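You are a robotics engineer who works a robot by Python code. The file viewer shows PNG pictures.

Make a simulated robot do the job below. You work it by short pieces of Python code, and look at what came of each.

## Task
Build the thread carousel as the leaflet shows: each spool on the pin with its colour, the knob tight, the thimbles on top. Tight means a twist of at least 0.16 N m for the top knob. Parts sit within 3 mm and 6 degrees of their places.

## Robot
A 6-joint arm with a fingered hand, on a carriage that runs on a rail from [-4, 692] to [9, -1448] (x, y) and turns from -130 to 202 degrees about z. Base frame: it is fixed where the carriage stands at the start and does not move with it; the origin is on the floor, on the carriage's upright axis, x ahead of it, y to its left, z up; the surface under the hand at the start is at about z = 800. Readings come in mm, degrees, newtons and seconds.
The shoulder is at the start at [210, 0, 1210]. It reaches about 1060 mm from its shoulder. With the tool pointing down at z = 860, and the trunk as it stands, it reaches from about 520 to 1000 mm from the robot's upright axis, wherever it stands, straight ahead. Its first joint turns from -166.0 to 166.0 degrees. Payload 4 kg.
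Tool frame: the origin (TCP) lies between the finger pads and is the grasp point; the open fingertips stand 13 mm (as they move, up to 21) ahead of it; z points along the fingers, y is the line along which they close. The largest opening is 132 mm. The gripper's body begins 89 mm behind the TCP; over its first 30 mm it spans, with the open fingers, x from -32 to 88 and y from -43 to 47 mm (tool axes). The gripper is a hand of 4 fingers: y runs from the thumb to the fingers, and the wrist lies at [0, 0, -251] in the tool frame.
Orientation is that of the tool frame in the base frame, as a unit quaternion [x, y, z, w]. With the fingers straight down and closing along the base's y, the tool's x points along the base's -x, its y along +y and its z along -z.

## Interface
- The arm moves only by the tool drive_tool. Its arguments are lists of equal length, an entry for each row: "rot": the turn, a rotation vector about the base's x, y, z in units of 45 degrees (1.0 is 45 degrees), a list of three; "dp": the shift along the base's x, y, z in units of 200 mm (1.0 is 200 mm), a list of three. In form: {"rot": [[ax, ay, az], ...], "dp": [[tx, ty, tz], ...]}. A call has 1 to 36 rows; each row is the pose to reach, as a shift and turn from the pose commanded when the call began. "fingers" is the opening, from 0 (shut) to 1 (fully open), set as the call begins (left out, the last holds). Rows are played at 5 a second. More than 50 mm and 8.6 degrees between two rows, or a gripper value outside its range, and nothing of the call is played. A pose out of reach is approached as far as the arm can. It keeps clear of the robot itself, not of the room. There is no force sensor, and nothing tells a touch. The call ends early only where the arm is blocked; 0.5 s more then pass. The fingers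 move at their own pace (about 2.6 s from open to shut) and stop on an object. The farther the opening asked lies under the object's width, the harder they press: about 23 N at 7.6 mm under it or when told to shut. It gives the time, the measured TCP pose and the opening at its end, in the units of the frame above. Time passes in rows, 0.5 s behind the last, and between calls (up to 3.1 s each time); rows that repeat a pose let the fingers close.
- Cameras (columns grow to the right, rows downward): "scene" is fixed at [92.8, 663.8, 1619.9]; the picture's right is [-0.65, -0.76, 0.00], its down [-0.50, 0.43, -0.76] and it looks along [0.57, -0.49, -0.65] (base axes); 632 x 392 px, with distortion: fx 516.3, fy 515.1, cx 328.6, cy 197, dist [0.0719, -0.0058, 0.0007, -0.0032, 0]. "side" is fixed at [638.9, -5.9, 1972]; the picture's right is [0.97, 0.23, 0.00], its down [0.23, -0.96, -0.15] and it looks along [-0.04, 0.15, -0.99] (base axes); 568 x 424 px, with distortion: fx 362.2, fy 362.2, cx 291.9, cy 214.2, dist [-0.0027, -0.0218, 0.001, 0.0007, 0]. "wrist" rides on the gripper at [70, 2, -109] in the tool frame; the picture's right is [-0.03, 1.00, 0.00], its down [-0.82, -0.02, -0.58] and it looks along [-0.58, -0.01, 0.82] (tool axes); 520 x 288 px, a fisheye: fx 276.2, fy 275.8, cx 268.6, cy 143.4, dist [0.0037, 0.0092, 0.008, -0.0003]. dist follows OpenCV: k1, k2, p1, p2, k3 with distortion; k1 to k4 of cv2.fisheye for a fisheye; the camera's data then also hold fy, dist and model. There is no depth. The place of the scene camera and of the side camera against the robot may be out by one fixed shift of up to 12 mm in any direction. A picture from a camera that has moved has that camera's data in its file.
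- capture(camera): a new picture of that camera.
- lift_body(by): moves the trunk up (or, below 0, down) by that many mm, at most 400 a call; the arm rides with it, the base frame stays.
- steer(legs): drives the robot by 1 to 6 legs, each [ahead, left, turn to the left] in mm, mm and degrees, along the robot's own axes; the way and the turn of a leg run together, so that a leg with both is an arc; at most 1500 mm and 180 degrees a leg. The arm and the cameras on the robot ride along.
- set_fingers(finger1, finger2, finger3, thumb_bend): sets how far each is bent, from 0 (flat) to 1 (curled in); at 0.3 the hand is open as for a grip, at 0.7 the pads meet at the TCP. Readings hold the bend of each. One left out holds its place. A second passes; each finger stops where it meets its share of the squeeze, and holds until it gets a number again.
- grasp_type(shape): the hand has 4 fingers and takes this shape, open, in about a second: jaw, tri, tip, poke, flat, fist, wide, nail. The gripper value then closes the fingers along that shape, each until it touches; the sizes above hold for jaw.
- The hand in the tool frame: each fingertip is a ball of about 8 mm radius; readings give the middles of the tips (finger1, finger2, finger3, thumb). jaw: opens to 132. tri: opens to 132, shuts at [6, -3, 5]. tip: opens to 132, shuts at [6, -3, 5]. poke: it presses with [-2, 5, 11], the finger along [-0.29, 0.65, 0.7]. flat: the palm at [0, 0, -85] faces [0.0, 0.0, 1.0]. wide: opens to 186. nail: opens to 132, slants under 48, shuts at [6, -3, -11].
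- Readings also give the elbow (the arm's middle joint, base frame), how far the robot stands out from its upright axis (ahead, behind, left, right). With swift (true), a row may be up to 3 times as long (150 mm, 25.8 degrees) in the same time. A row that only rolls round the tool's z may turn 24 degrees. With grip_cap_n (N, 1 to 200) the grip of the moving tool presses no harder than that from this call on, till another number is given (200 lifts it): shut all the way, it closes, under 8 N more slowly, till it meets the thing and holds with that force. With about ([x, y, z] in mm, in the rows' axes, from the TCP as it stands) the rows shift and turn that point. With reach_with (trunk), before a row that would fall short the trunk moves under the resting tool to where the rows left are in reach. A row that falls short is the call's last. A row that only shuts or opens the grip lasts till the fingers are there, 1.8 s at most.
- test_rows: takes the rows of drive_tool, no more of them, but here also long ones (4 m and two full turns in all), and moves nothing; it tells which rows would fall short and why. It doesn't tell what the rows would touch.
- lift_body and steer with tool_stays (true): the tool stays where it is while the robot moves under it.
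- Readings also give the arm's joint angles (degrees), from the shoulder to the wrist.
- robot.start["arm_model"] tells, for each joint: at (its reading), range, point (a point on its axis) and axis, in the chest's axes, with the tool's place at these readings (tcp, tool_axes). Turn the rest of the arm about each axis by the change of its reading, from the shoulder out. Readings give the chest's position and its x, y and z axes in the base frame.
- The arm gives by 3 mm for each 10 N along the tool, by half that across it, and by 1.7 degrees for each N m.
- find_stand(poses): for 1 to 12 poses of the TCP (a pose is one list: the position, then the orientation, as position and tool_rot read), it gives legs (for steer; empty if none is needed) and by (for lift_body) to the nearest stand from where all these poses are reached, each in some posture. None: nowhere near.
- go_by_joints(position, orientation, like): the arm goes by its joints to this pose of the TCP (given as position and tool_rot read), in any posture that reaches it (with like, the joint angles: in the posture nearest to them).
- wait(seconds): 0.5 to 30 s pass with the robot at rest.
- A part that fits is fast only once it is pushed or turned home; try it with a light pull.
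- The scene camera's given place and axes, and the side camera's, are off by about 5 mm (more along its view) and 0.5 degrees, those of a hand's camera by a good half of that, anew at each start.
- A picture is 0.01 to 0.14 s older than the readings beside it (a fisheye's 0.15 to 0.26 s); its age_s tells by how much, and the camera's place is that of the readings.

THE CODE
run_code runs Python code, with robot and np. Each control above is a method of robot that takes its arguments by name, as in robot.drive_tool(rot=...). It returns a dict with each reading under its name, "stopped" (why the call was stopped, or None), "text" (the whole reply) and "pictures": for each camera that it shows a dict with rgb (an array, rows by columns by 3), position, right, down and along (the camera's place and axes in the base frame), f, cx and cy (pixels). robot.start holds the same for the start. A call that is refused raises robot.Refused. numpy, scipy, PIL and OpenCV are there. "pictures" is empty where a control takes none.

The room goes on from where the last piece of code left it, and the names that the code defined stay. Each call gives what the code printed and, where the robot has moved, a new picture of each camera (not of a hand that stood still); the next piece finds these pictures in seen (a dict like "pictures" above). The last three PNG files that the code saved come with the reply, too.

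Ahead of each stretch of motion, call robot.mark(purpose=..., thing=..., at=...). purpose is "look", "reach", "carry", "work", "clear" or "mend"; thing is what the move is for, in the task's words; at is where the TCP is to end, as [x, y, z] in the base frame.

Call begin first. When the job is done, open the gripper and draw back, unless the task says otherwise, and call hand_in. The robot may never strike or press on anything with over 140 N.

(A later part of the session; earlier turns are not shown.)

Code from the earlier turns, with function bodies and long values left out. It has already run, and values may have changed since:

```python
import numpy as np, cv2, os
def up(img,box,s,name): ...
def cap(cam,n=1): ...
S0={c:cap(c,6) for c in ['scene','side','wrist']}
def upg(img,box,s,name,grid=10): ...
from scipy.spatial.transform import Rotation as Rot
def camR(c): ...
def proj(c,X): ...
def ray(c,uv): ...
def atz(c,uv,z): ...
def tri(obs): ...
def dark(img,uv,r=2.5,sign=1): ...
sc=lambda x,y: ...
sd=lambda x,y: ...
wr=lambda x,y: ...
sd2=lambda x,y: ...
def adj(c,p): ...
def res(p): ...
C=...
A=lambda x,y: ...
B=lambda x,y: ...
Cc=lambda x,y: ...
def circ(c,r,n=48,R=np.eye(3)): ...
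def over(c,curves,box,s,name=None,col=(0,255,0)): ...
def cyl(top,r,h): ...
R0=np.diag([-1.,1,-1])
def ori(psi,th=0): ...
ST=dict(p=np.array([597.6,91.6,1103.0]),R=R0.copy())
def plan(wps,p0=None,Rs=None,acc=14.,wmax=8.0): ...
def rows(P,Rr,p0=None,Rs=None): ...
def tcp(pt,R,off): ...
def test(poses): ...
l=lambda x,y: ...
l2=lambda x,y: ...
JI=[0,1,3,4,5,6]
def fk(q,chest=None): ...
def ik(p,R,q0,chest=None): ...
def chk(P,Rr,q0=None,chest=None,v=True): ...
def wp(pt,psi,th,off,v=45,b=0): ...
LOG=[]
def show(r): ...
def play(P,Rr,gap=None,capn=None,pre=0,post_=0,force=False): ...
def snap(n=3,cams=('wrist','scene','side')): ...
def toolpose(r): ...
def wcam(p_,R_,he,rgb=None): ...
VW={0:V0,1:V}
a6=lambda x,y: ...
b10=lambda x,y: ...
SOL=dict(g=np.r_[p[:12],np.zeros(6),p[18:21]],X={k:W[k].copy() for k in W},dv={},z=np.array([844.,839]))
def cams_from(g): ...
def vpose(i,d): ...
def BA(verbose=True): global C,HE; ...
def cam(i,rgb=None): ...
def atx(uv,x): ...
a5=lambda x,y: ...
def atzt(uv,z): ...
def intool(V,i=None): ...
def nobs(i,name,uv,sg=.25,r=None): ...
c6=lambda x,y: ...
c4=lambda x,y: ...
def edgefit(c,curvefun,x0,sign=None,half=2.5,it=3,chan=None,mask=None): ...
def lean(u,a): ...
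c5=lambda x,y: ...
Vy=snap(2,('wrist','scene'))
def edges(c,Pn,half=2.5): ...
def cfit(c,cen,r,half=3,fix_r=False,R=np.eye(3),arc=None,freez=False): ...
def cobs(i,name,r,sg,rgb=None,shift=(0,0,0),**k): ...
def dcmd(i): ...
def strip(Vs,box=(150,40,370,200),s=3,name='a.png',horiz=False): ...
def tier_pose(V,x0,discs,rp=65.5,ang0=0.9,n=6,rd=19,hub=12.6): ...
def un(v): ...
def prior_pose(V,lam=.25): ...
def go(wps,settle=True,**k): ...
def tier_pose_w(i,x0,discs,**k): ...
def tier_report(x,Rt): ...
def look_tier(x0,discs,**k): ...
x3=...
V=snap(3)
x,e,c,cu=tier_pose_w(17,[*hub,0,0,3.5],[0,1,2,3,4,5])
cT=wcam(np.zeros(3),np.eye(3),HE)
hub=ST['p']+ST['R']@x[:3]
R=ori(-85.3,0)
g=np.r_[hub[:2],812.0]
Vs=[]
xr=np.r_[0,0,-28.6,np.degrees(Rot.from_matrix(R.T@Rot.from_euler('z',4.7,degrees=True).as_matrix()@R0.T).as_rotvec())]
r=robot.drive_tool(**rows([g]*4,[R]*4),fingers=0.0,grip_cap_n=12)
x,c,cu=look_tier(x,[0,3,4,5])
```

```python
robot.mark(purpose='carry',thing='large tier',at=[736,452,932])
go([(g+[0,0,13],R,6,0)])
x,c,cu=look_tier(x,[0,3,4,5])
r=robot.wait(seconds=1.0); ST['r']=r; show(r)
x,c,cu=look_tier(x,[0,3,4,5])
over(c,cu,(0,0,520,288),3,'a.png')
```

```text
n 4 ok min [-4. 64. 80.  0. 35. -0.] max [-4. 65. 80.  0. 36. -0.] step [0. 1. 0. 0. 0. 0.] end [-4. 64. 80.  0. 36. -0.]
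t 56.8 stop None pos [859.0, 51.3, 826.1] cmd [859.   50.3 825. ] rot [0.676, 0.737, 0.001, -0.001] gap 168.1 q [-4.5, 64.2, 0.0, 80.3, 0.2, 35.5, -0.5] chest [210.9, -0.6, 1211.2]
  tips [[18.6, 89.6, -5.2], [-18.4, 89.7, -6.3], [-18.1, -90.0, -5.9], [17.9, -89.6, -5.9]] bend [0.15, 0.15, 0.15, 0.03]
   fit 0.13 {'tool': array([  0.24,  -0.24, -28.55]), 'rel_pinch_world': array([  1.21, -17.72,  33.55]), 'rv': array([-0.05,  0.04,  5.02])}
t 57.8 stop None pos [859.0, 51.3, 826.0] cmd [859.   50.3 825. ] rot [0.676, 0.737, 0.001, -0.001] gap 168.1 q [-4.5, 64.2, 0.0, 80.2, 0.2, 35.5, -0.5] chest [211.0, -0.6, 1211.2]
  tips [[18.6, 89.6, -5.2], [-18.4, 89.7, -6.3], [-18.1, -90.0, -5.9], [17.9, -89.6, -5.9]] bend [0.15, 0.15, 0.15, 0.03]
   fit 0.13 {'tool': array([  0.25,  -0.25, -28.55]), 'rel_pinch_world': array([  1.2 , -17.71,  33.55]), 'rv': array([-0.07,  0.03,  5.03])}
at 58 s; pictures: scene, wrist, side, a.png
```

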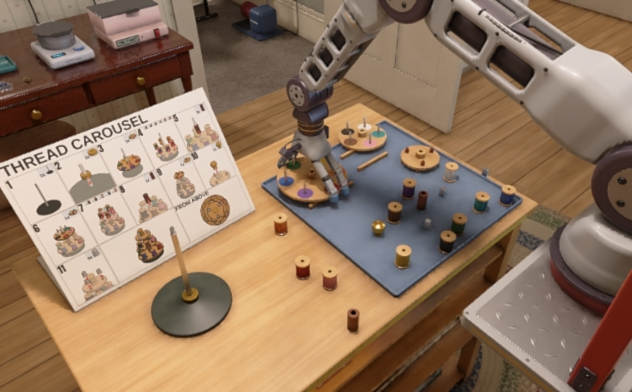

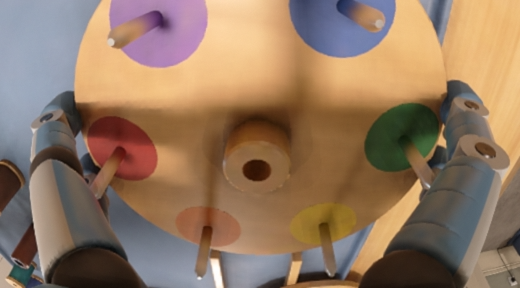

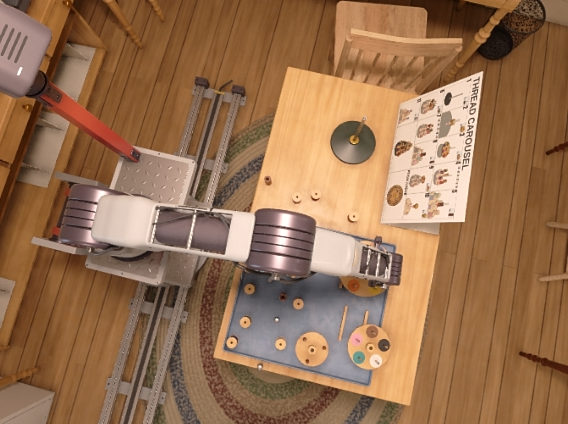

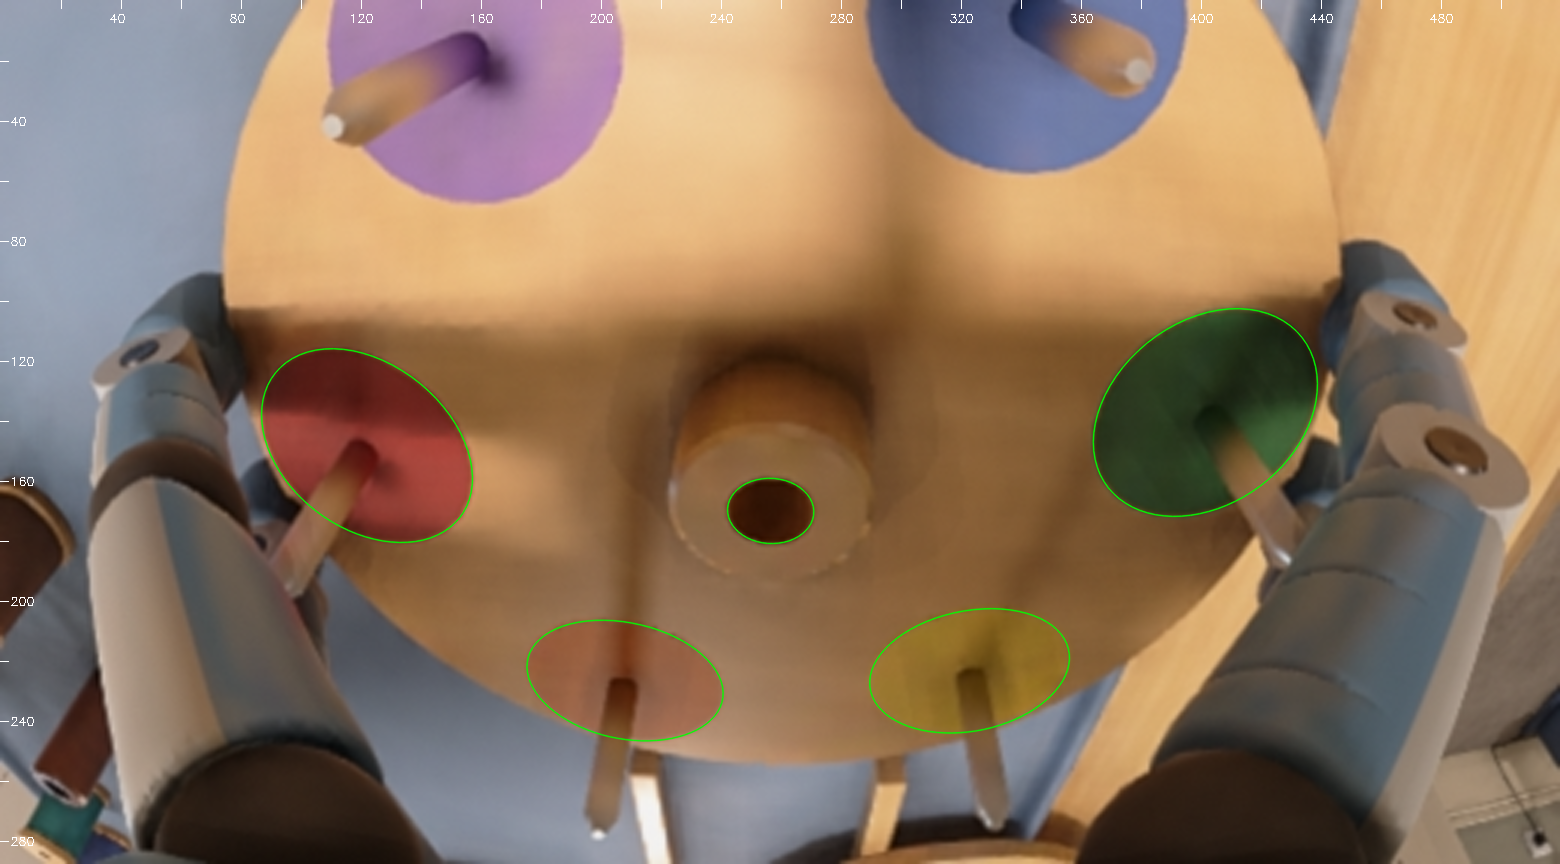

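```python
Vy['cmd']; VW[18]=Vy
c=wcam(*Vy['cmd'],HE,Vy['wrist']['rgb'])
def postfit(c,xy0,zs,r=5):
    xy=np.array(xy0,float); out=[]
    for z in zs:
        for _ in range(3):
            v=np.r_[xy,0]-np.r_[c['position'][:2],0]; v/=np.linalg.norm(v); t=np.array([-v[1],v[0],0]); o=[]
            for sg in (1,-1):
                Pn=np.c_[np.tile(xy+sg*r*t[:2],(9,1)),z+np.linspace(-4,4,9)]; tg,N,ok=edges(c,Pn,3)
                J=((proj(c,Pn+t)-proj(c,Pn))*N).sum(1); o.append(np.median((((tg-proj(c,Pn))*N).sum(1)/J)))
            xy=xy+t[:2]*np.mean(o)
        out.append((z,xy.round(2),round(r+(o[0]-o[1])/2,2)))
    return out
print(cfit(c,[736.5,452,833],15,half=2.5)); print(postfit(c,[736.5,452],[860,900,960,985]))
cv=[circ([736.5,452,z],r_) for z,r_ in [(833,15),(821,15),(997,5),(1011,3)]]
over(c,cv,(200,30,320,288),5,'b.png')
xT=x.copy()
post=np.array([736.4,452.0])
tg=tcp([*post,1024],R,[xT[0],xT[1],-4.5])
go([(np.array([845,55,915]),R,35,50),(np.array([760,230,1032]),R,45,90),(tg,R,35,0)])
V=snap(3); VW[19]=V
x,c,cu=look_tier(x,[0,3,4,5])
pt,Rt=V['cmd']; cuw=[pt+u@Rt.T for u in cu]
cv=cuw+[circ(pt+Rt@(x[:3]+[0,0,16]),86),circ([*post,997],5),circ([*post,900],5),circ([*post,833],15)]
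over(V['scene'],cv,(100,140,240,320),7,'a.png')
```

```text
(array([734.84, 452.03, 833.  ]), np.float64(15.099344102170313), np.float64(0.06623758856168777), np.float64(0.8969072164948454))
[(860, array([735.99, 453.2 ]), np.float64(5.49)), (900, array([736.16, 452.83]), np.float64(5.12)), (960, array([736.22, 452.68]), np.float64(4.96)), (985, array([736.19, 452.74]), np.float64(5.03))]
n 17 ok min [-41.  41.  72.   0.  36.  -0.] max [-4. 63. 94.  0. 57. 36.] step [4. 4. 4. 0. 2. 4.] end [-41.  52.  72.   0.  57.  36.]
t 61.6 stop None pos [736.7, 451.9, 1020.1] cmd [ 736.7  451.8 1019.5] rot [0.676, 0.736, 0.001, -0.001] gap 168.1 q [-40.6, 51.3, 0.0, 71.9, 0.1, 56.7, 35.7] chest [211.0, -0.6, 1211.2]
  tips [[18.6, 89.6, -5.2], [-18.4, 89.7, -6.3], [-18.1, -90.0, -5.9], [17.9, -89.6, -5.9]] bend [0.16, 0.15, 0.15, 0.03]
   fit 0.13 {'tool': array([  0.21,  -0.18, -28.24]), 'rel_pinch_world': array([  1.28, -17.75,  33.24]), 'rv': array([0.09, 0.08, 4.99])}
at 62 s; pictures: scene, wrist, side, b.png, a.png
```

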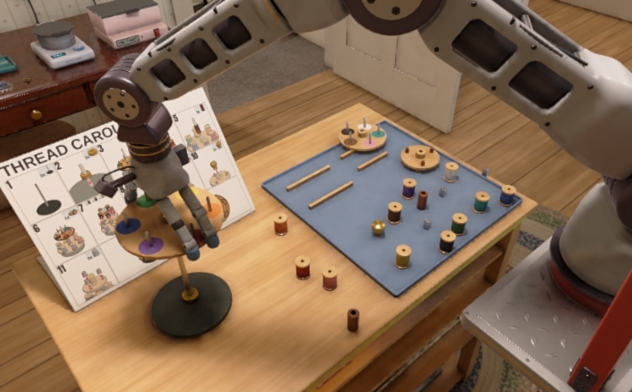

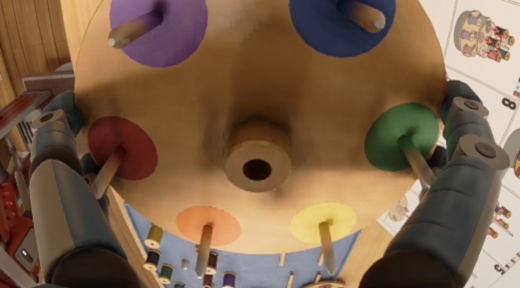

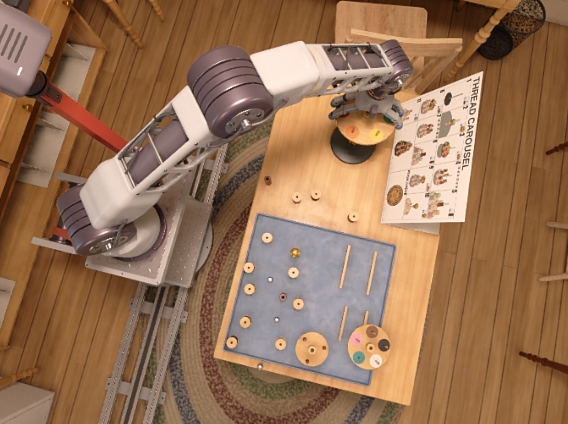

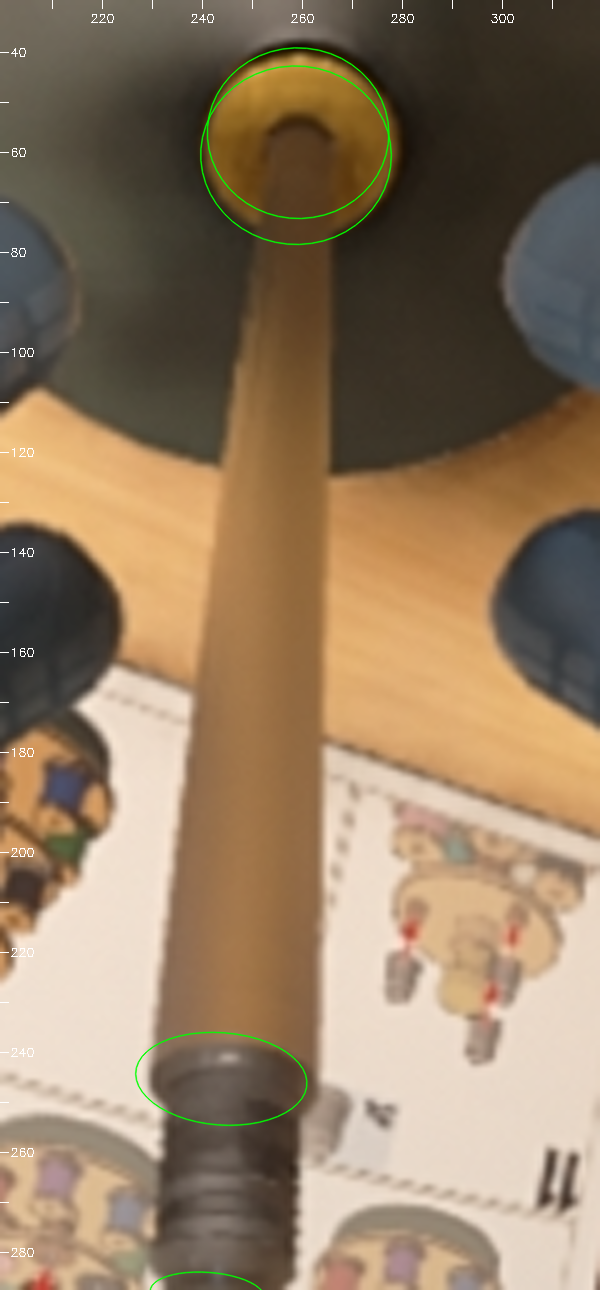

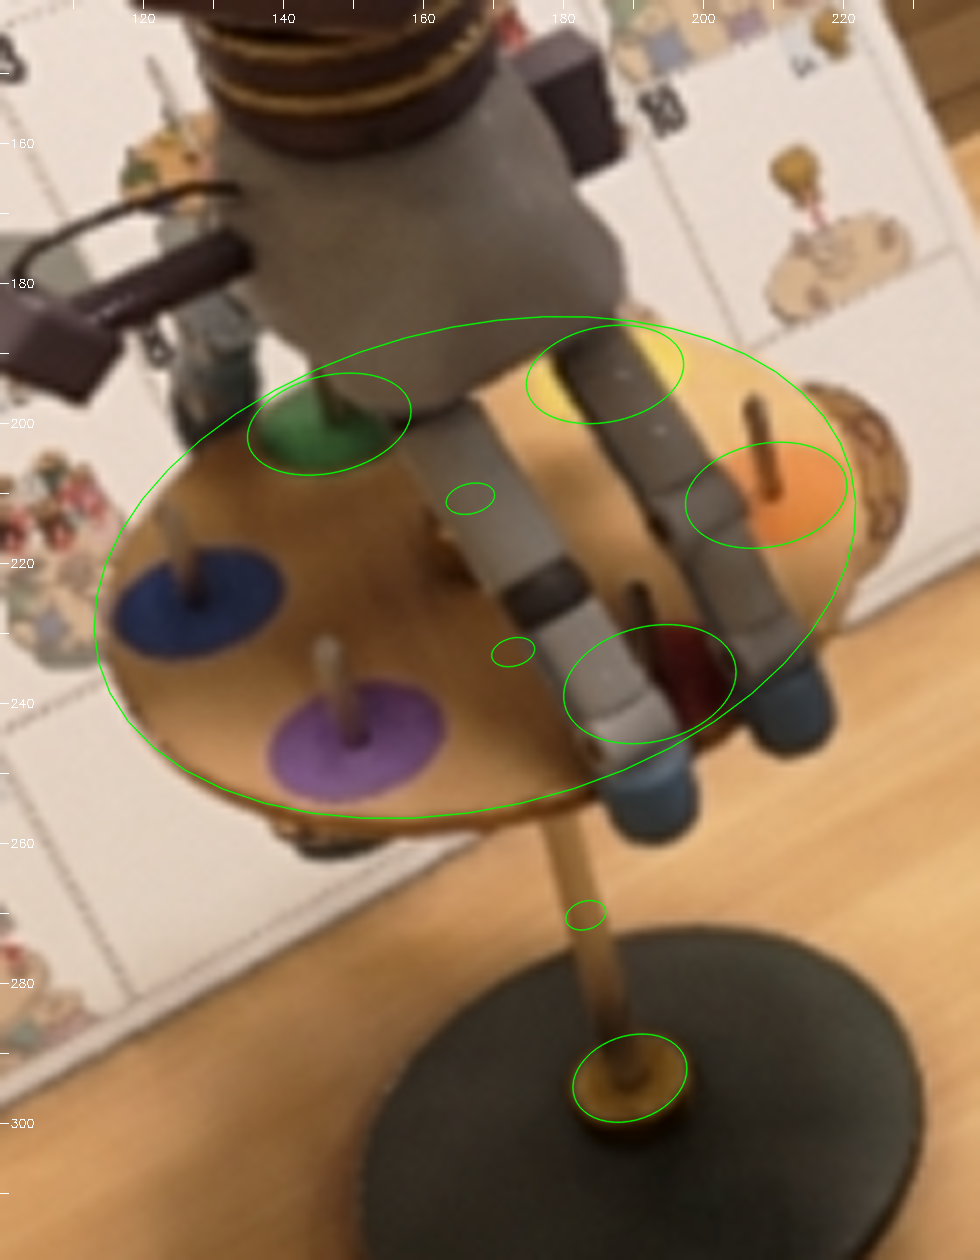

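```python
cs=dict(C['scene'],rgb=cap('scene',3)['rgb'])
Rr=Rt@Rot.from_rotvec(np.radians(x[3:])).as_matrix()@R0; o=pt+Rt@x[:3]; print('hub',o)
for j in (1,2):
    a=np.radians(.9+60*j); d=o+Rr@[65.5*np.cos(a),65.5*np.sin(a),-16]
    f=cfit(cs,d,18.8,half=2); print(j,f[0]-d,f[1:])
f=cfit(cs,o-[0,0,16],86,half=2,fix_r=True,arc=lambda uv:(uv[:,1]<225)&((uv[:,0]<128)|(uv[:,0]>190))); print(f)
c0=dict(C['scene'],rgb=S0['scene']['rgb'])
print(postfit(c0,post,[860,900,960,985])); print(postfit(cs,post,[860,890,915]))
print(postfit(dict(C['side'],rgb=S0['side']['rgb']),post,[860,900,940]))
print(tri([(C['scene'],A(318,124)),(C['side'],sd2(839,141))]))
```

```text
hub [ 736.47  451.96 1047.74]
1 [-0.78 -1.86  0.  ] (np.float64(18.715967633744036), np.float64(0.0720779552992684), np.float64(1.0))
2 [-0.56 -1.93  0.  ] (np.float64(18.74028714573889), np.float64(0.06440301679036675), np.float64(1.0))
(array([ 733.59,  451.23, 1031.74]), 86, np.float64(0.16086887816337236), np.float64(0.32989690721649484))
[(860, array([736.4 , 452.01]), np.float64(4.47)), (900, array([736.46, 452.19]), np.float64(4.81)), (960, array([736.46, 452.19]), np.float64(4.66)), (985, array([736.48, 452.25]), np.float64(4.73))]
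[(860, array([736.45, 452.15]), np.float64(4.41)), (890, array([736.47, 452.21]), np.float64(5.04)), (915, array([736.52, 452.38]), np.float64(4.68))]
[(860, array([738.82, 451.46]), np.float64(1.07)), (900, array([741.63, 450.82]), np.float64(0.43)), (940, array([738.47, 451.56]), np.float64(2.57))]
(array([ 736.19,  451.47, 1010.19]), array([ 0.28,  0.09,  0.39, -0.3 ]))
at 62 s; pictures: none, as the robot has not moved
```

```python
cd=dict(C['side'],rgb=cap('side',3)['rgb'])
print(cs['age_s'],cd['age_s'],fk(ST['q'])[0])
for j in (4,5):
    a=np.radians(.9+60*j); d=o+Rr@[65.5*np.cos(a),65.5*np.sin(a),-16]
    f=cfit(cd,d,19,half=2); print(j,f[0]-d,f[1:])
cv=[circ(o+Rr@[65.5*np.cos(np.radians(.9+60*j)),65.5*np.sin(np.radians(.9+60*j)),-16],19) for j in range(6)]+[circ(o-[0,0,16],86)]
over(cd,cv,(320,80,410,170),12,'a.png'); over(cs,cv,(100,180,230,270),10,'b.png')
for k in ['brown','purple','green','black','yellow']:
    c=wcam(*V['cmd'],HE,V['wrist']['rgb']); u0=proj(c,SOL['X'][k])[0]; print(k,u0, dark(c['rgb'],u0,1.8)-u0 if u0[1]<284 else None)
```

```text
0.116 0.093 [ 736.26  451.23 1020.46]
4 [-1.24 -0.95  0.  ] (np.float64(18.997943252379272), np.float64(0.14615732086965122), np.float64(0.9278350515463918))
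5 [-1.22 -0.48  0.  ] (np.float64(19.291924606160727), np.float64(0.15335421973051397), np.float64(0.9896907216494846))
brown [208.93 270.59] [-0.7  -0.09]
purple [228.37 288.77] None
green [164.48 280.66] [0.   4.28]
black [150.73 267.33] [ 4.13 -5.35]
yellow [152.69 244.1 ] [-0.8  -0.31]
at 62 s; pictures: a.png, b.png
```

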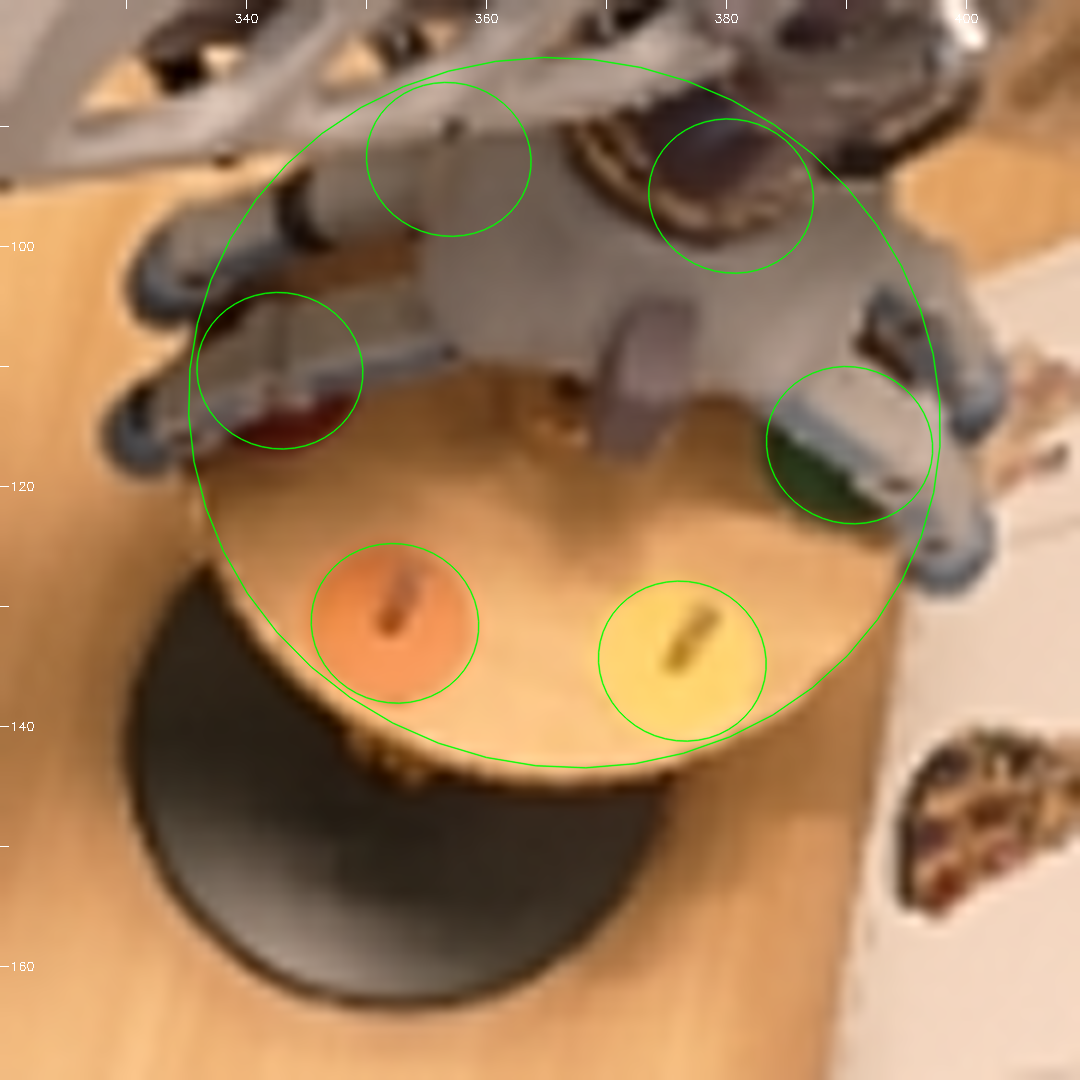

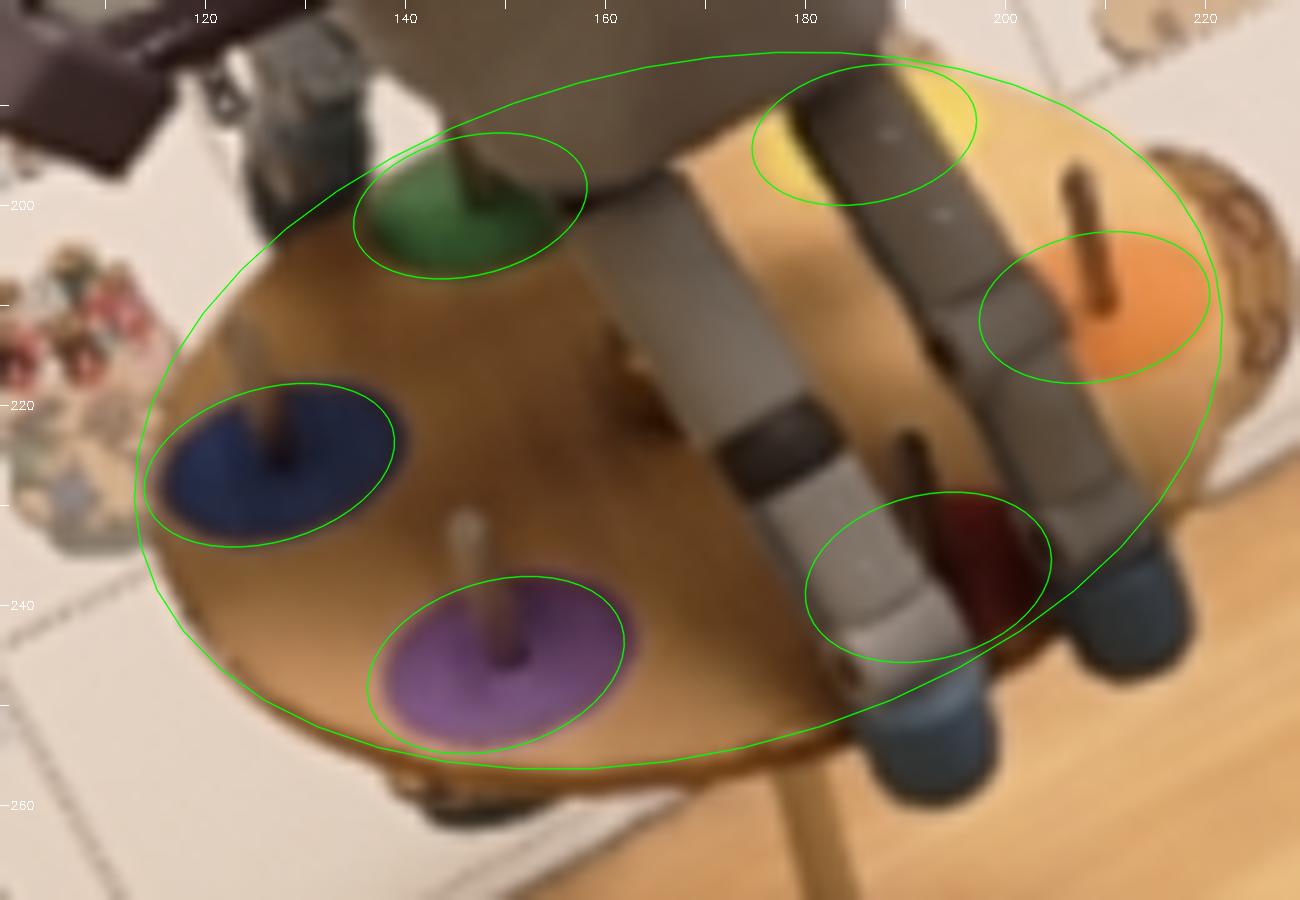

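```python
xy=ST['p'][:2]+[0.7,1.1]
go([(np.r_[xy,1012],R,5,2),(np.r_[xy,996],R,5,0)],settle=False)
x,c,cu=look_tier(x,[0,3,4,5])
over(c,cu,(160,90,360,230),6,'a.png')
```

```text
n 5 ok min [-41.  52.  71.   0.  55.  36.] max [-41.  53.  72.   0.  57.  36.] step [0. 1. 0. 0. 0. 0.] end [-41.  53.  72.   0.  55.  36.]
t 63.0 stop None pos [735.8, 452.7, 994.2] cmd [737.4 452.9 996. ] rot [0.676, 0.737, 0.001, 0.001] gap 168.1 q [-40.6, 53.2, 0.0, 72.2, 0.1, 54.5, 35.7] chest [211.0, -0.5, 1211.2]
  tips [[18.6, 89.6, -5.2], [-18.4, 89.7, -6.3], [-18.1, -90.0, -5.9], [17.9, -89.6, -5.9]] bend [0.16, 0.15, 0.15, 0.03]
   fit 0.13 {'tool': array([  0.2 ,  -0.21, -28.24]), 'rel_pinch_world': array([  1.25, -17.75,  33.24]), 'rv': array([0.12, 0.07, 5.01])}
at 63 s; pictures: scene, wrist, side, a.png
```

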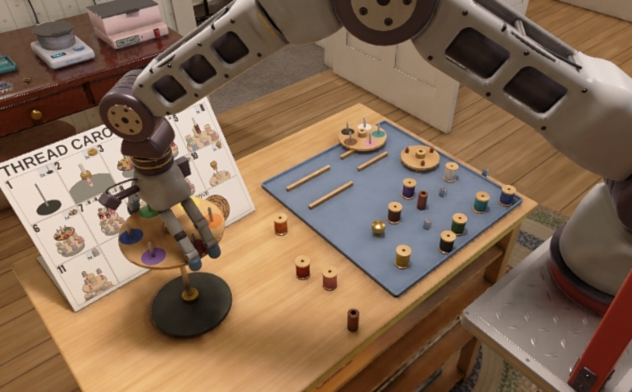

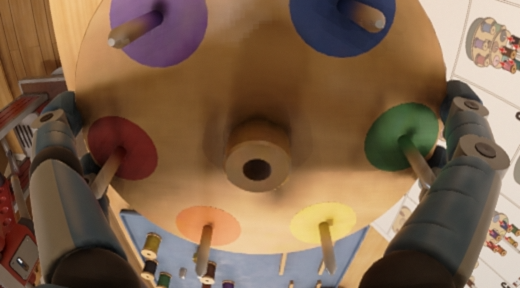

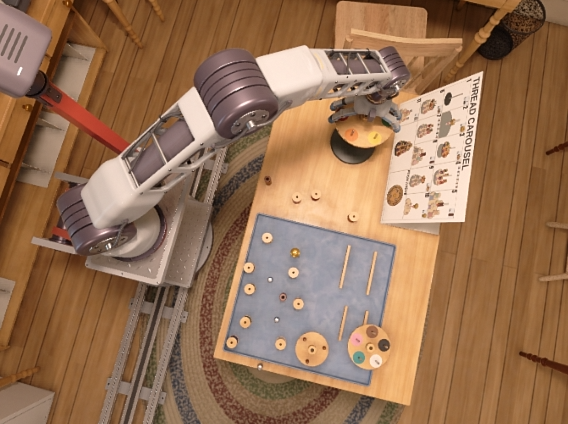

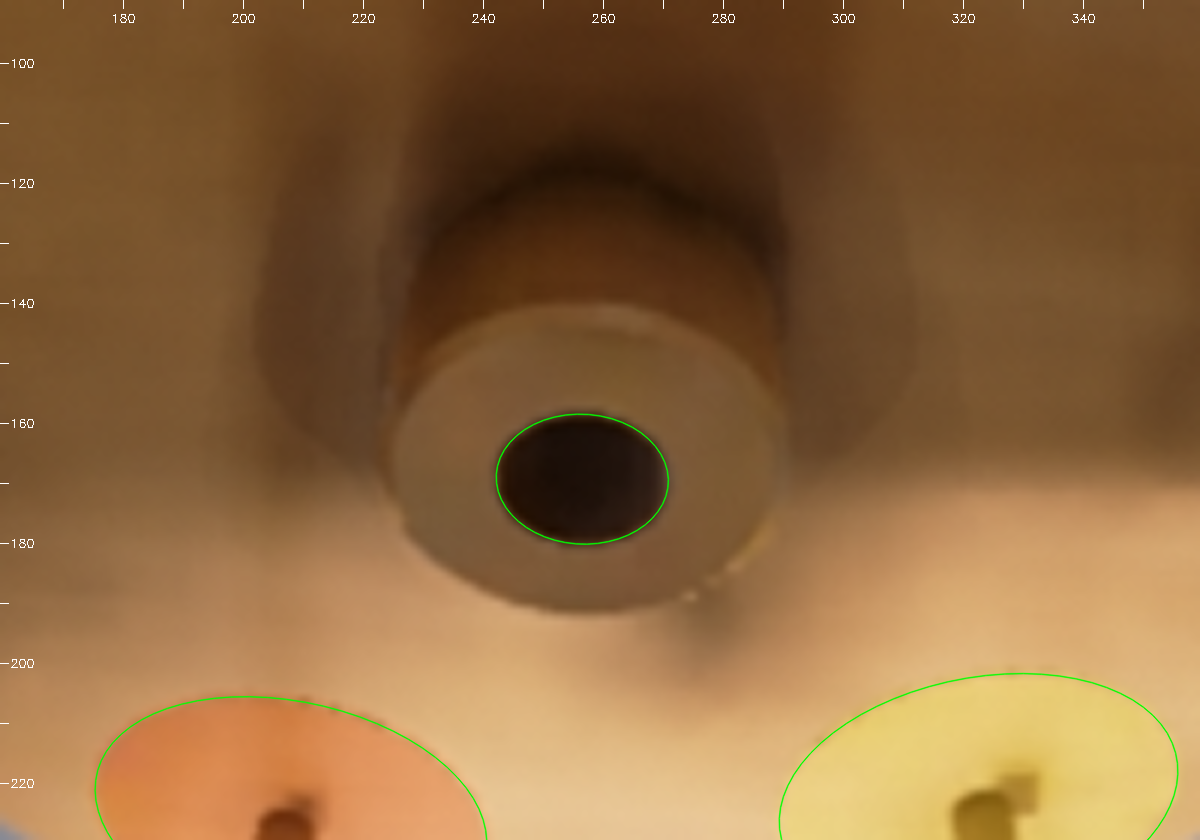

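```python
FULL=[186.]
def play(P,Rr,gap=None,capn=None,pre=0,post_=0,force=False,quiet=False):
    P=list(P);Rr=list(Rr)
    P=[ST['p']]*pre+P+[P[-1]]*post_; Rr=[ST['R']]*pre+Rr+[Rr[-1]]*post_
    Q,bad=chk(P,Rr,v=not quiet)
    if bad and not force: chk(P,Rr); raise RuntimeError('joint range')
    kw={}
    if gap is not None: kw['fingers']=float(np.clip(gap/FULL[0],0,1))
    if capn is not None: kw['grip_cap_n']=capn
    for i in range(0,len(P),36):
        r=robot.drive_tool(**rows(P[i:i+36],Rr[i:i+36]),**kw); kw={}
        ST['p']=np.array(P[i:i+36][-1]); ST['R']=np.array(Rr[i:i+36][-1]); ST['q']=np.array(r['joint angles'])[JI]; ST['r']=r
        LOG.append((ST['p'].copy(),ST['R'].copy(),{k:v for k,v in r.items() if k!='pictures'}))
        show(r)
        if r['stopped']: print(r['text']); raise RuntimeError('stopped')
    return r
xy=np.array([737.0,452.7])
go([(np.r_[xy,931.5],R,14,0)],settle=False)
x,c,cu=look_tier(x,[0,3,4,5])
if abs(x[2]+28.24)<1.5:
    robot.mark(purpose='clear',thing='large tier',at=[*xy.round().tolist(),1030])
    play([ST['p']]*3,[R]*3,gap=186,capn=200)
V=snap(3); VW[20]=V
x,e,c,cu=tier_pose_w(20,[*xy,857,0,0,5],[0,1,2,3,4,5]); print(e,tier_report(x,R), ST['p']+R@x[:3])
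over(c,cu,(0,0,520,288),3,'a.png'); upg(V['scene']['rgb'],(120,200,260,345),7,'b.png')
```

```text
n 6 ok min [-41.  54.  72.   0.  49.  36.] max [-41.  59.  72.   0.  54.  36.] step [0. 1. 0. 0. 1. 0.] end [-41.  59.  72.   0.  49.  36.]
t 64.6 stop None pos [737.3, 452.9, 931.4] cmd [737.  452.7 931.5] rot [0.677, 0.736, 0.0, -0.001] gap 168.1 q [-40.7, 58.5, 0.0, 72.1, 0.1, 49.3, 35.8] chest [211.1, -0.5, 1211.2]
  tips [[18.6, 89.6, -5.2], [-18.4, 89.7, -6.3], [-18.1, -90.0, -5.9], [17.9, -89.6, -5.9]] bend [0.15, 0.15, 0.15, 0.03]
   fit 0.17 {'tool': array([  0.24,  -0.1 , -28.09]), 'rel_pinch_world': array([  1.35, -17.71,  33.09]), 'rv': array([0.07, 0.12, 4.94])}
n 3 ok min [-41.  59.  72.   0.  49.  36.] max [-41.  59.  72.   0.  49.  36.] step [0. 0. 0. 0. 0. 0.] end [-41.  59.  72.   0.  49.  36.]
t 66.1 stop None pos [737.2, 452.9, 931.6] cmd [737.  452.7 931.5] rot [0.677, 0.736, 0.001, 0.0] gap 184.6 q [-40.7, 58.5, 0.0, 72.1, 0.1, 49.3, 35.8] chest [210.9, -0.6, 1211.2]
  tips [[18.2, 102.1, -11.7], [-18.6, 101.2, -12.3], [-18.5, -102.3, -11.8], [18.7, -101.5, -14.1]] bend [0.02, 0.03, 0.03, 0.0]
0.12457704476027265 {'tool': array([-0.32, -0.31, 74.96]), 'rel_pinch_world': array([  1.19, -18.29, -69.96]), 'rv': array([-0.23, -0.05,  2.57])} [736.72 452.35 856.54]
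at 66 s; pictures: scene, wrist, side, a.png, b.png
```

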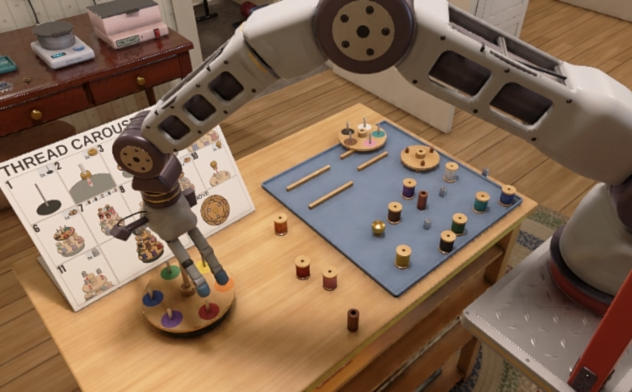

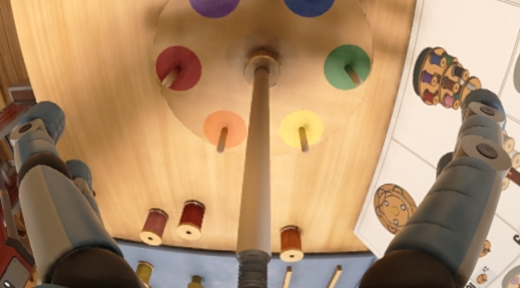

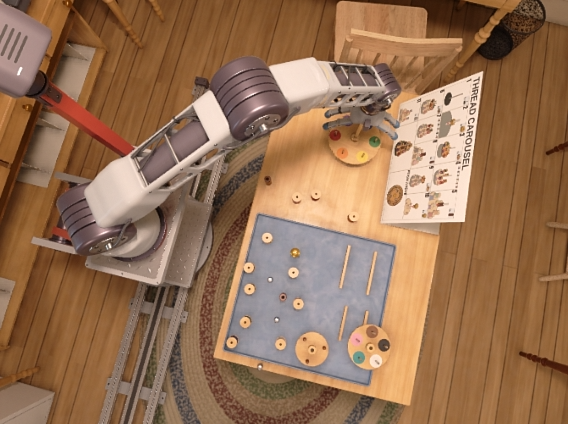

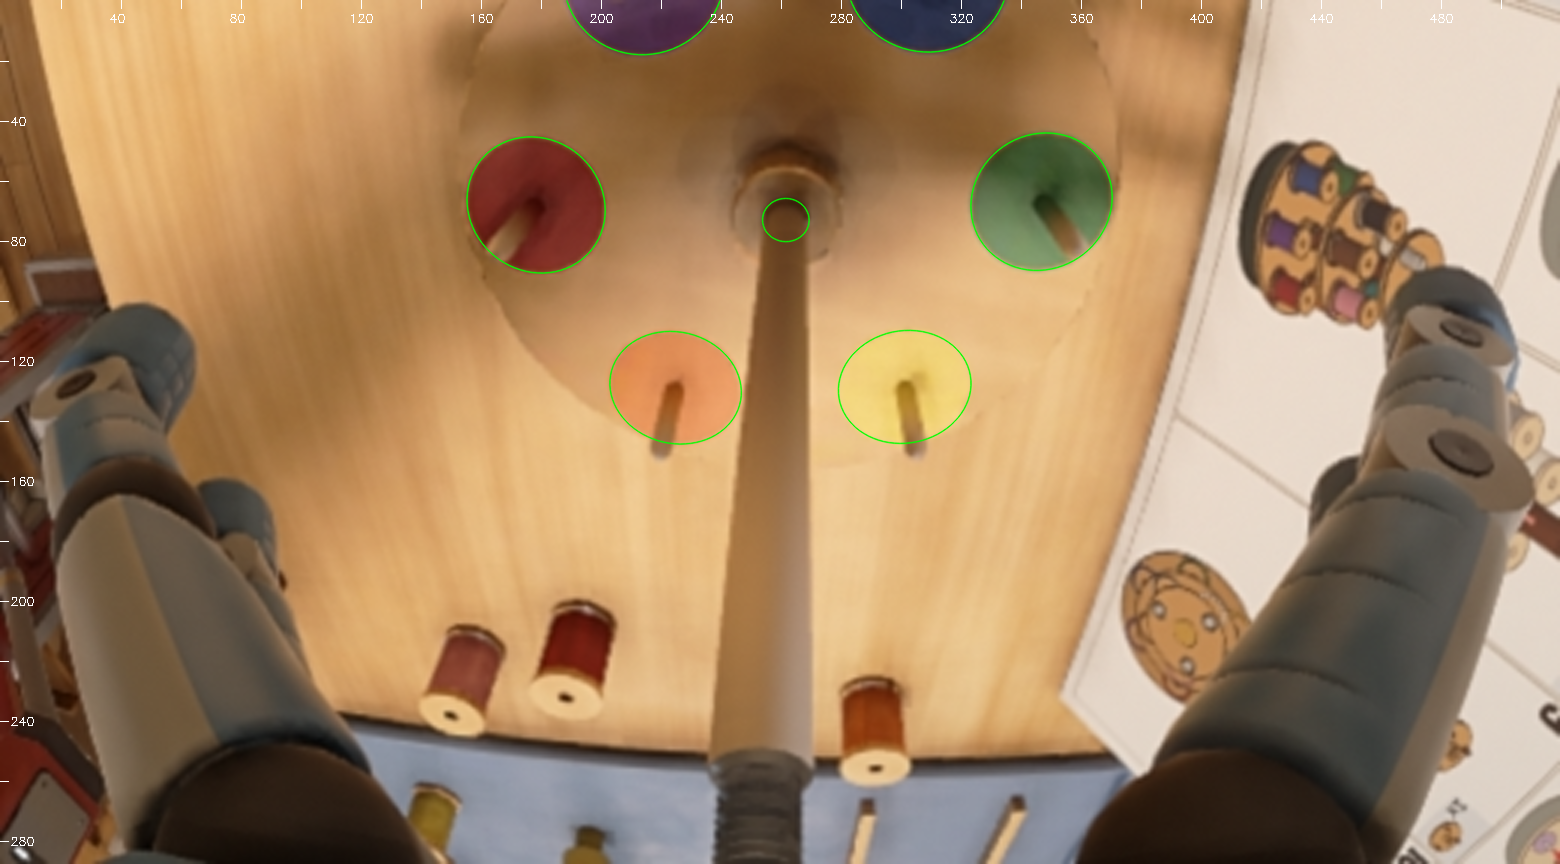

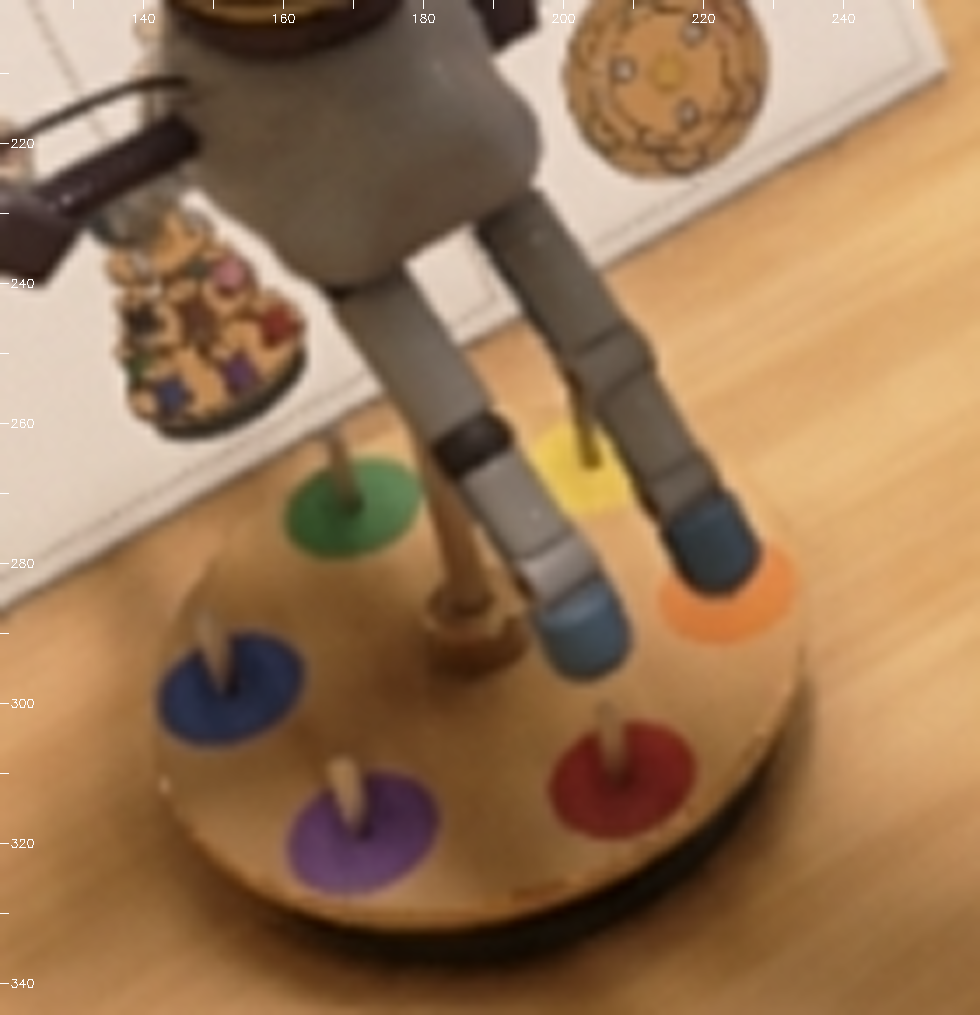

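```python
xT1=np.r_[ST['p']+R@x[:3]]; yawT1=2.57+.9
pt,Rt=VW[19]['cmd']
def box(x0,x1,y0,y1,z0,z1):
    L=[]
    for z in (z0,z1): L.append(np.array([[x0,y0,z],[x1,y0,z],[x1,y1,z],[x0,y1,z],[x0,y0,z]]))
    for a in (x0,x1):
        for b in (y0,y1): L.append(np.array([[a,b,z0],[a,b,z1]]))
    return L
B_=box(-50,-32,-8,8,-150,-115)+box(58,88,-12,14,-135,-100)+[np.array([[0,0,5],[0,0,-251.]])]+[circ([0,0,-160],33),circ([0,0,-89],35)]
cv=[pt+b@Rt.T for b in B_]
over(cs,cv,(80,80,240,270),7,'a.png'); over(cd,cv,(320,60,420,150),11,'b.png')
```

```text
at 66 s; pictures: a.png, b.png
```

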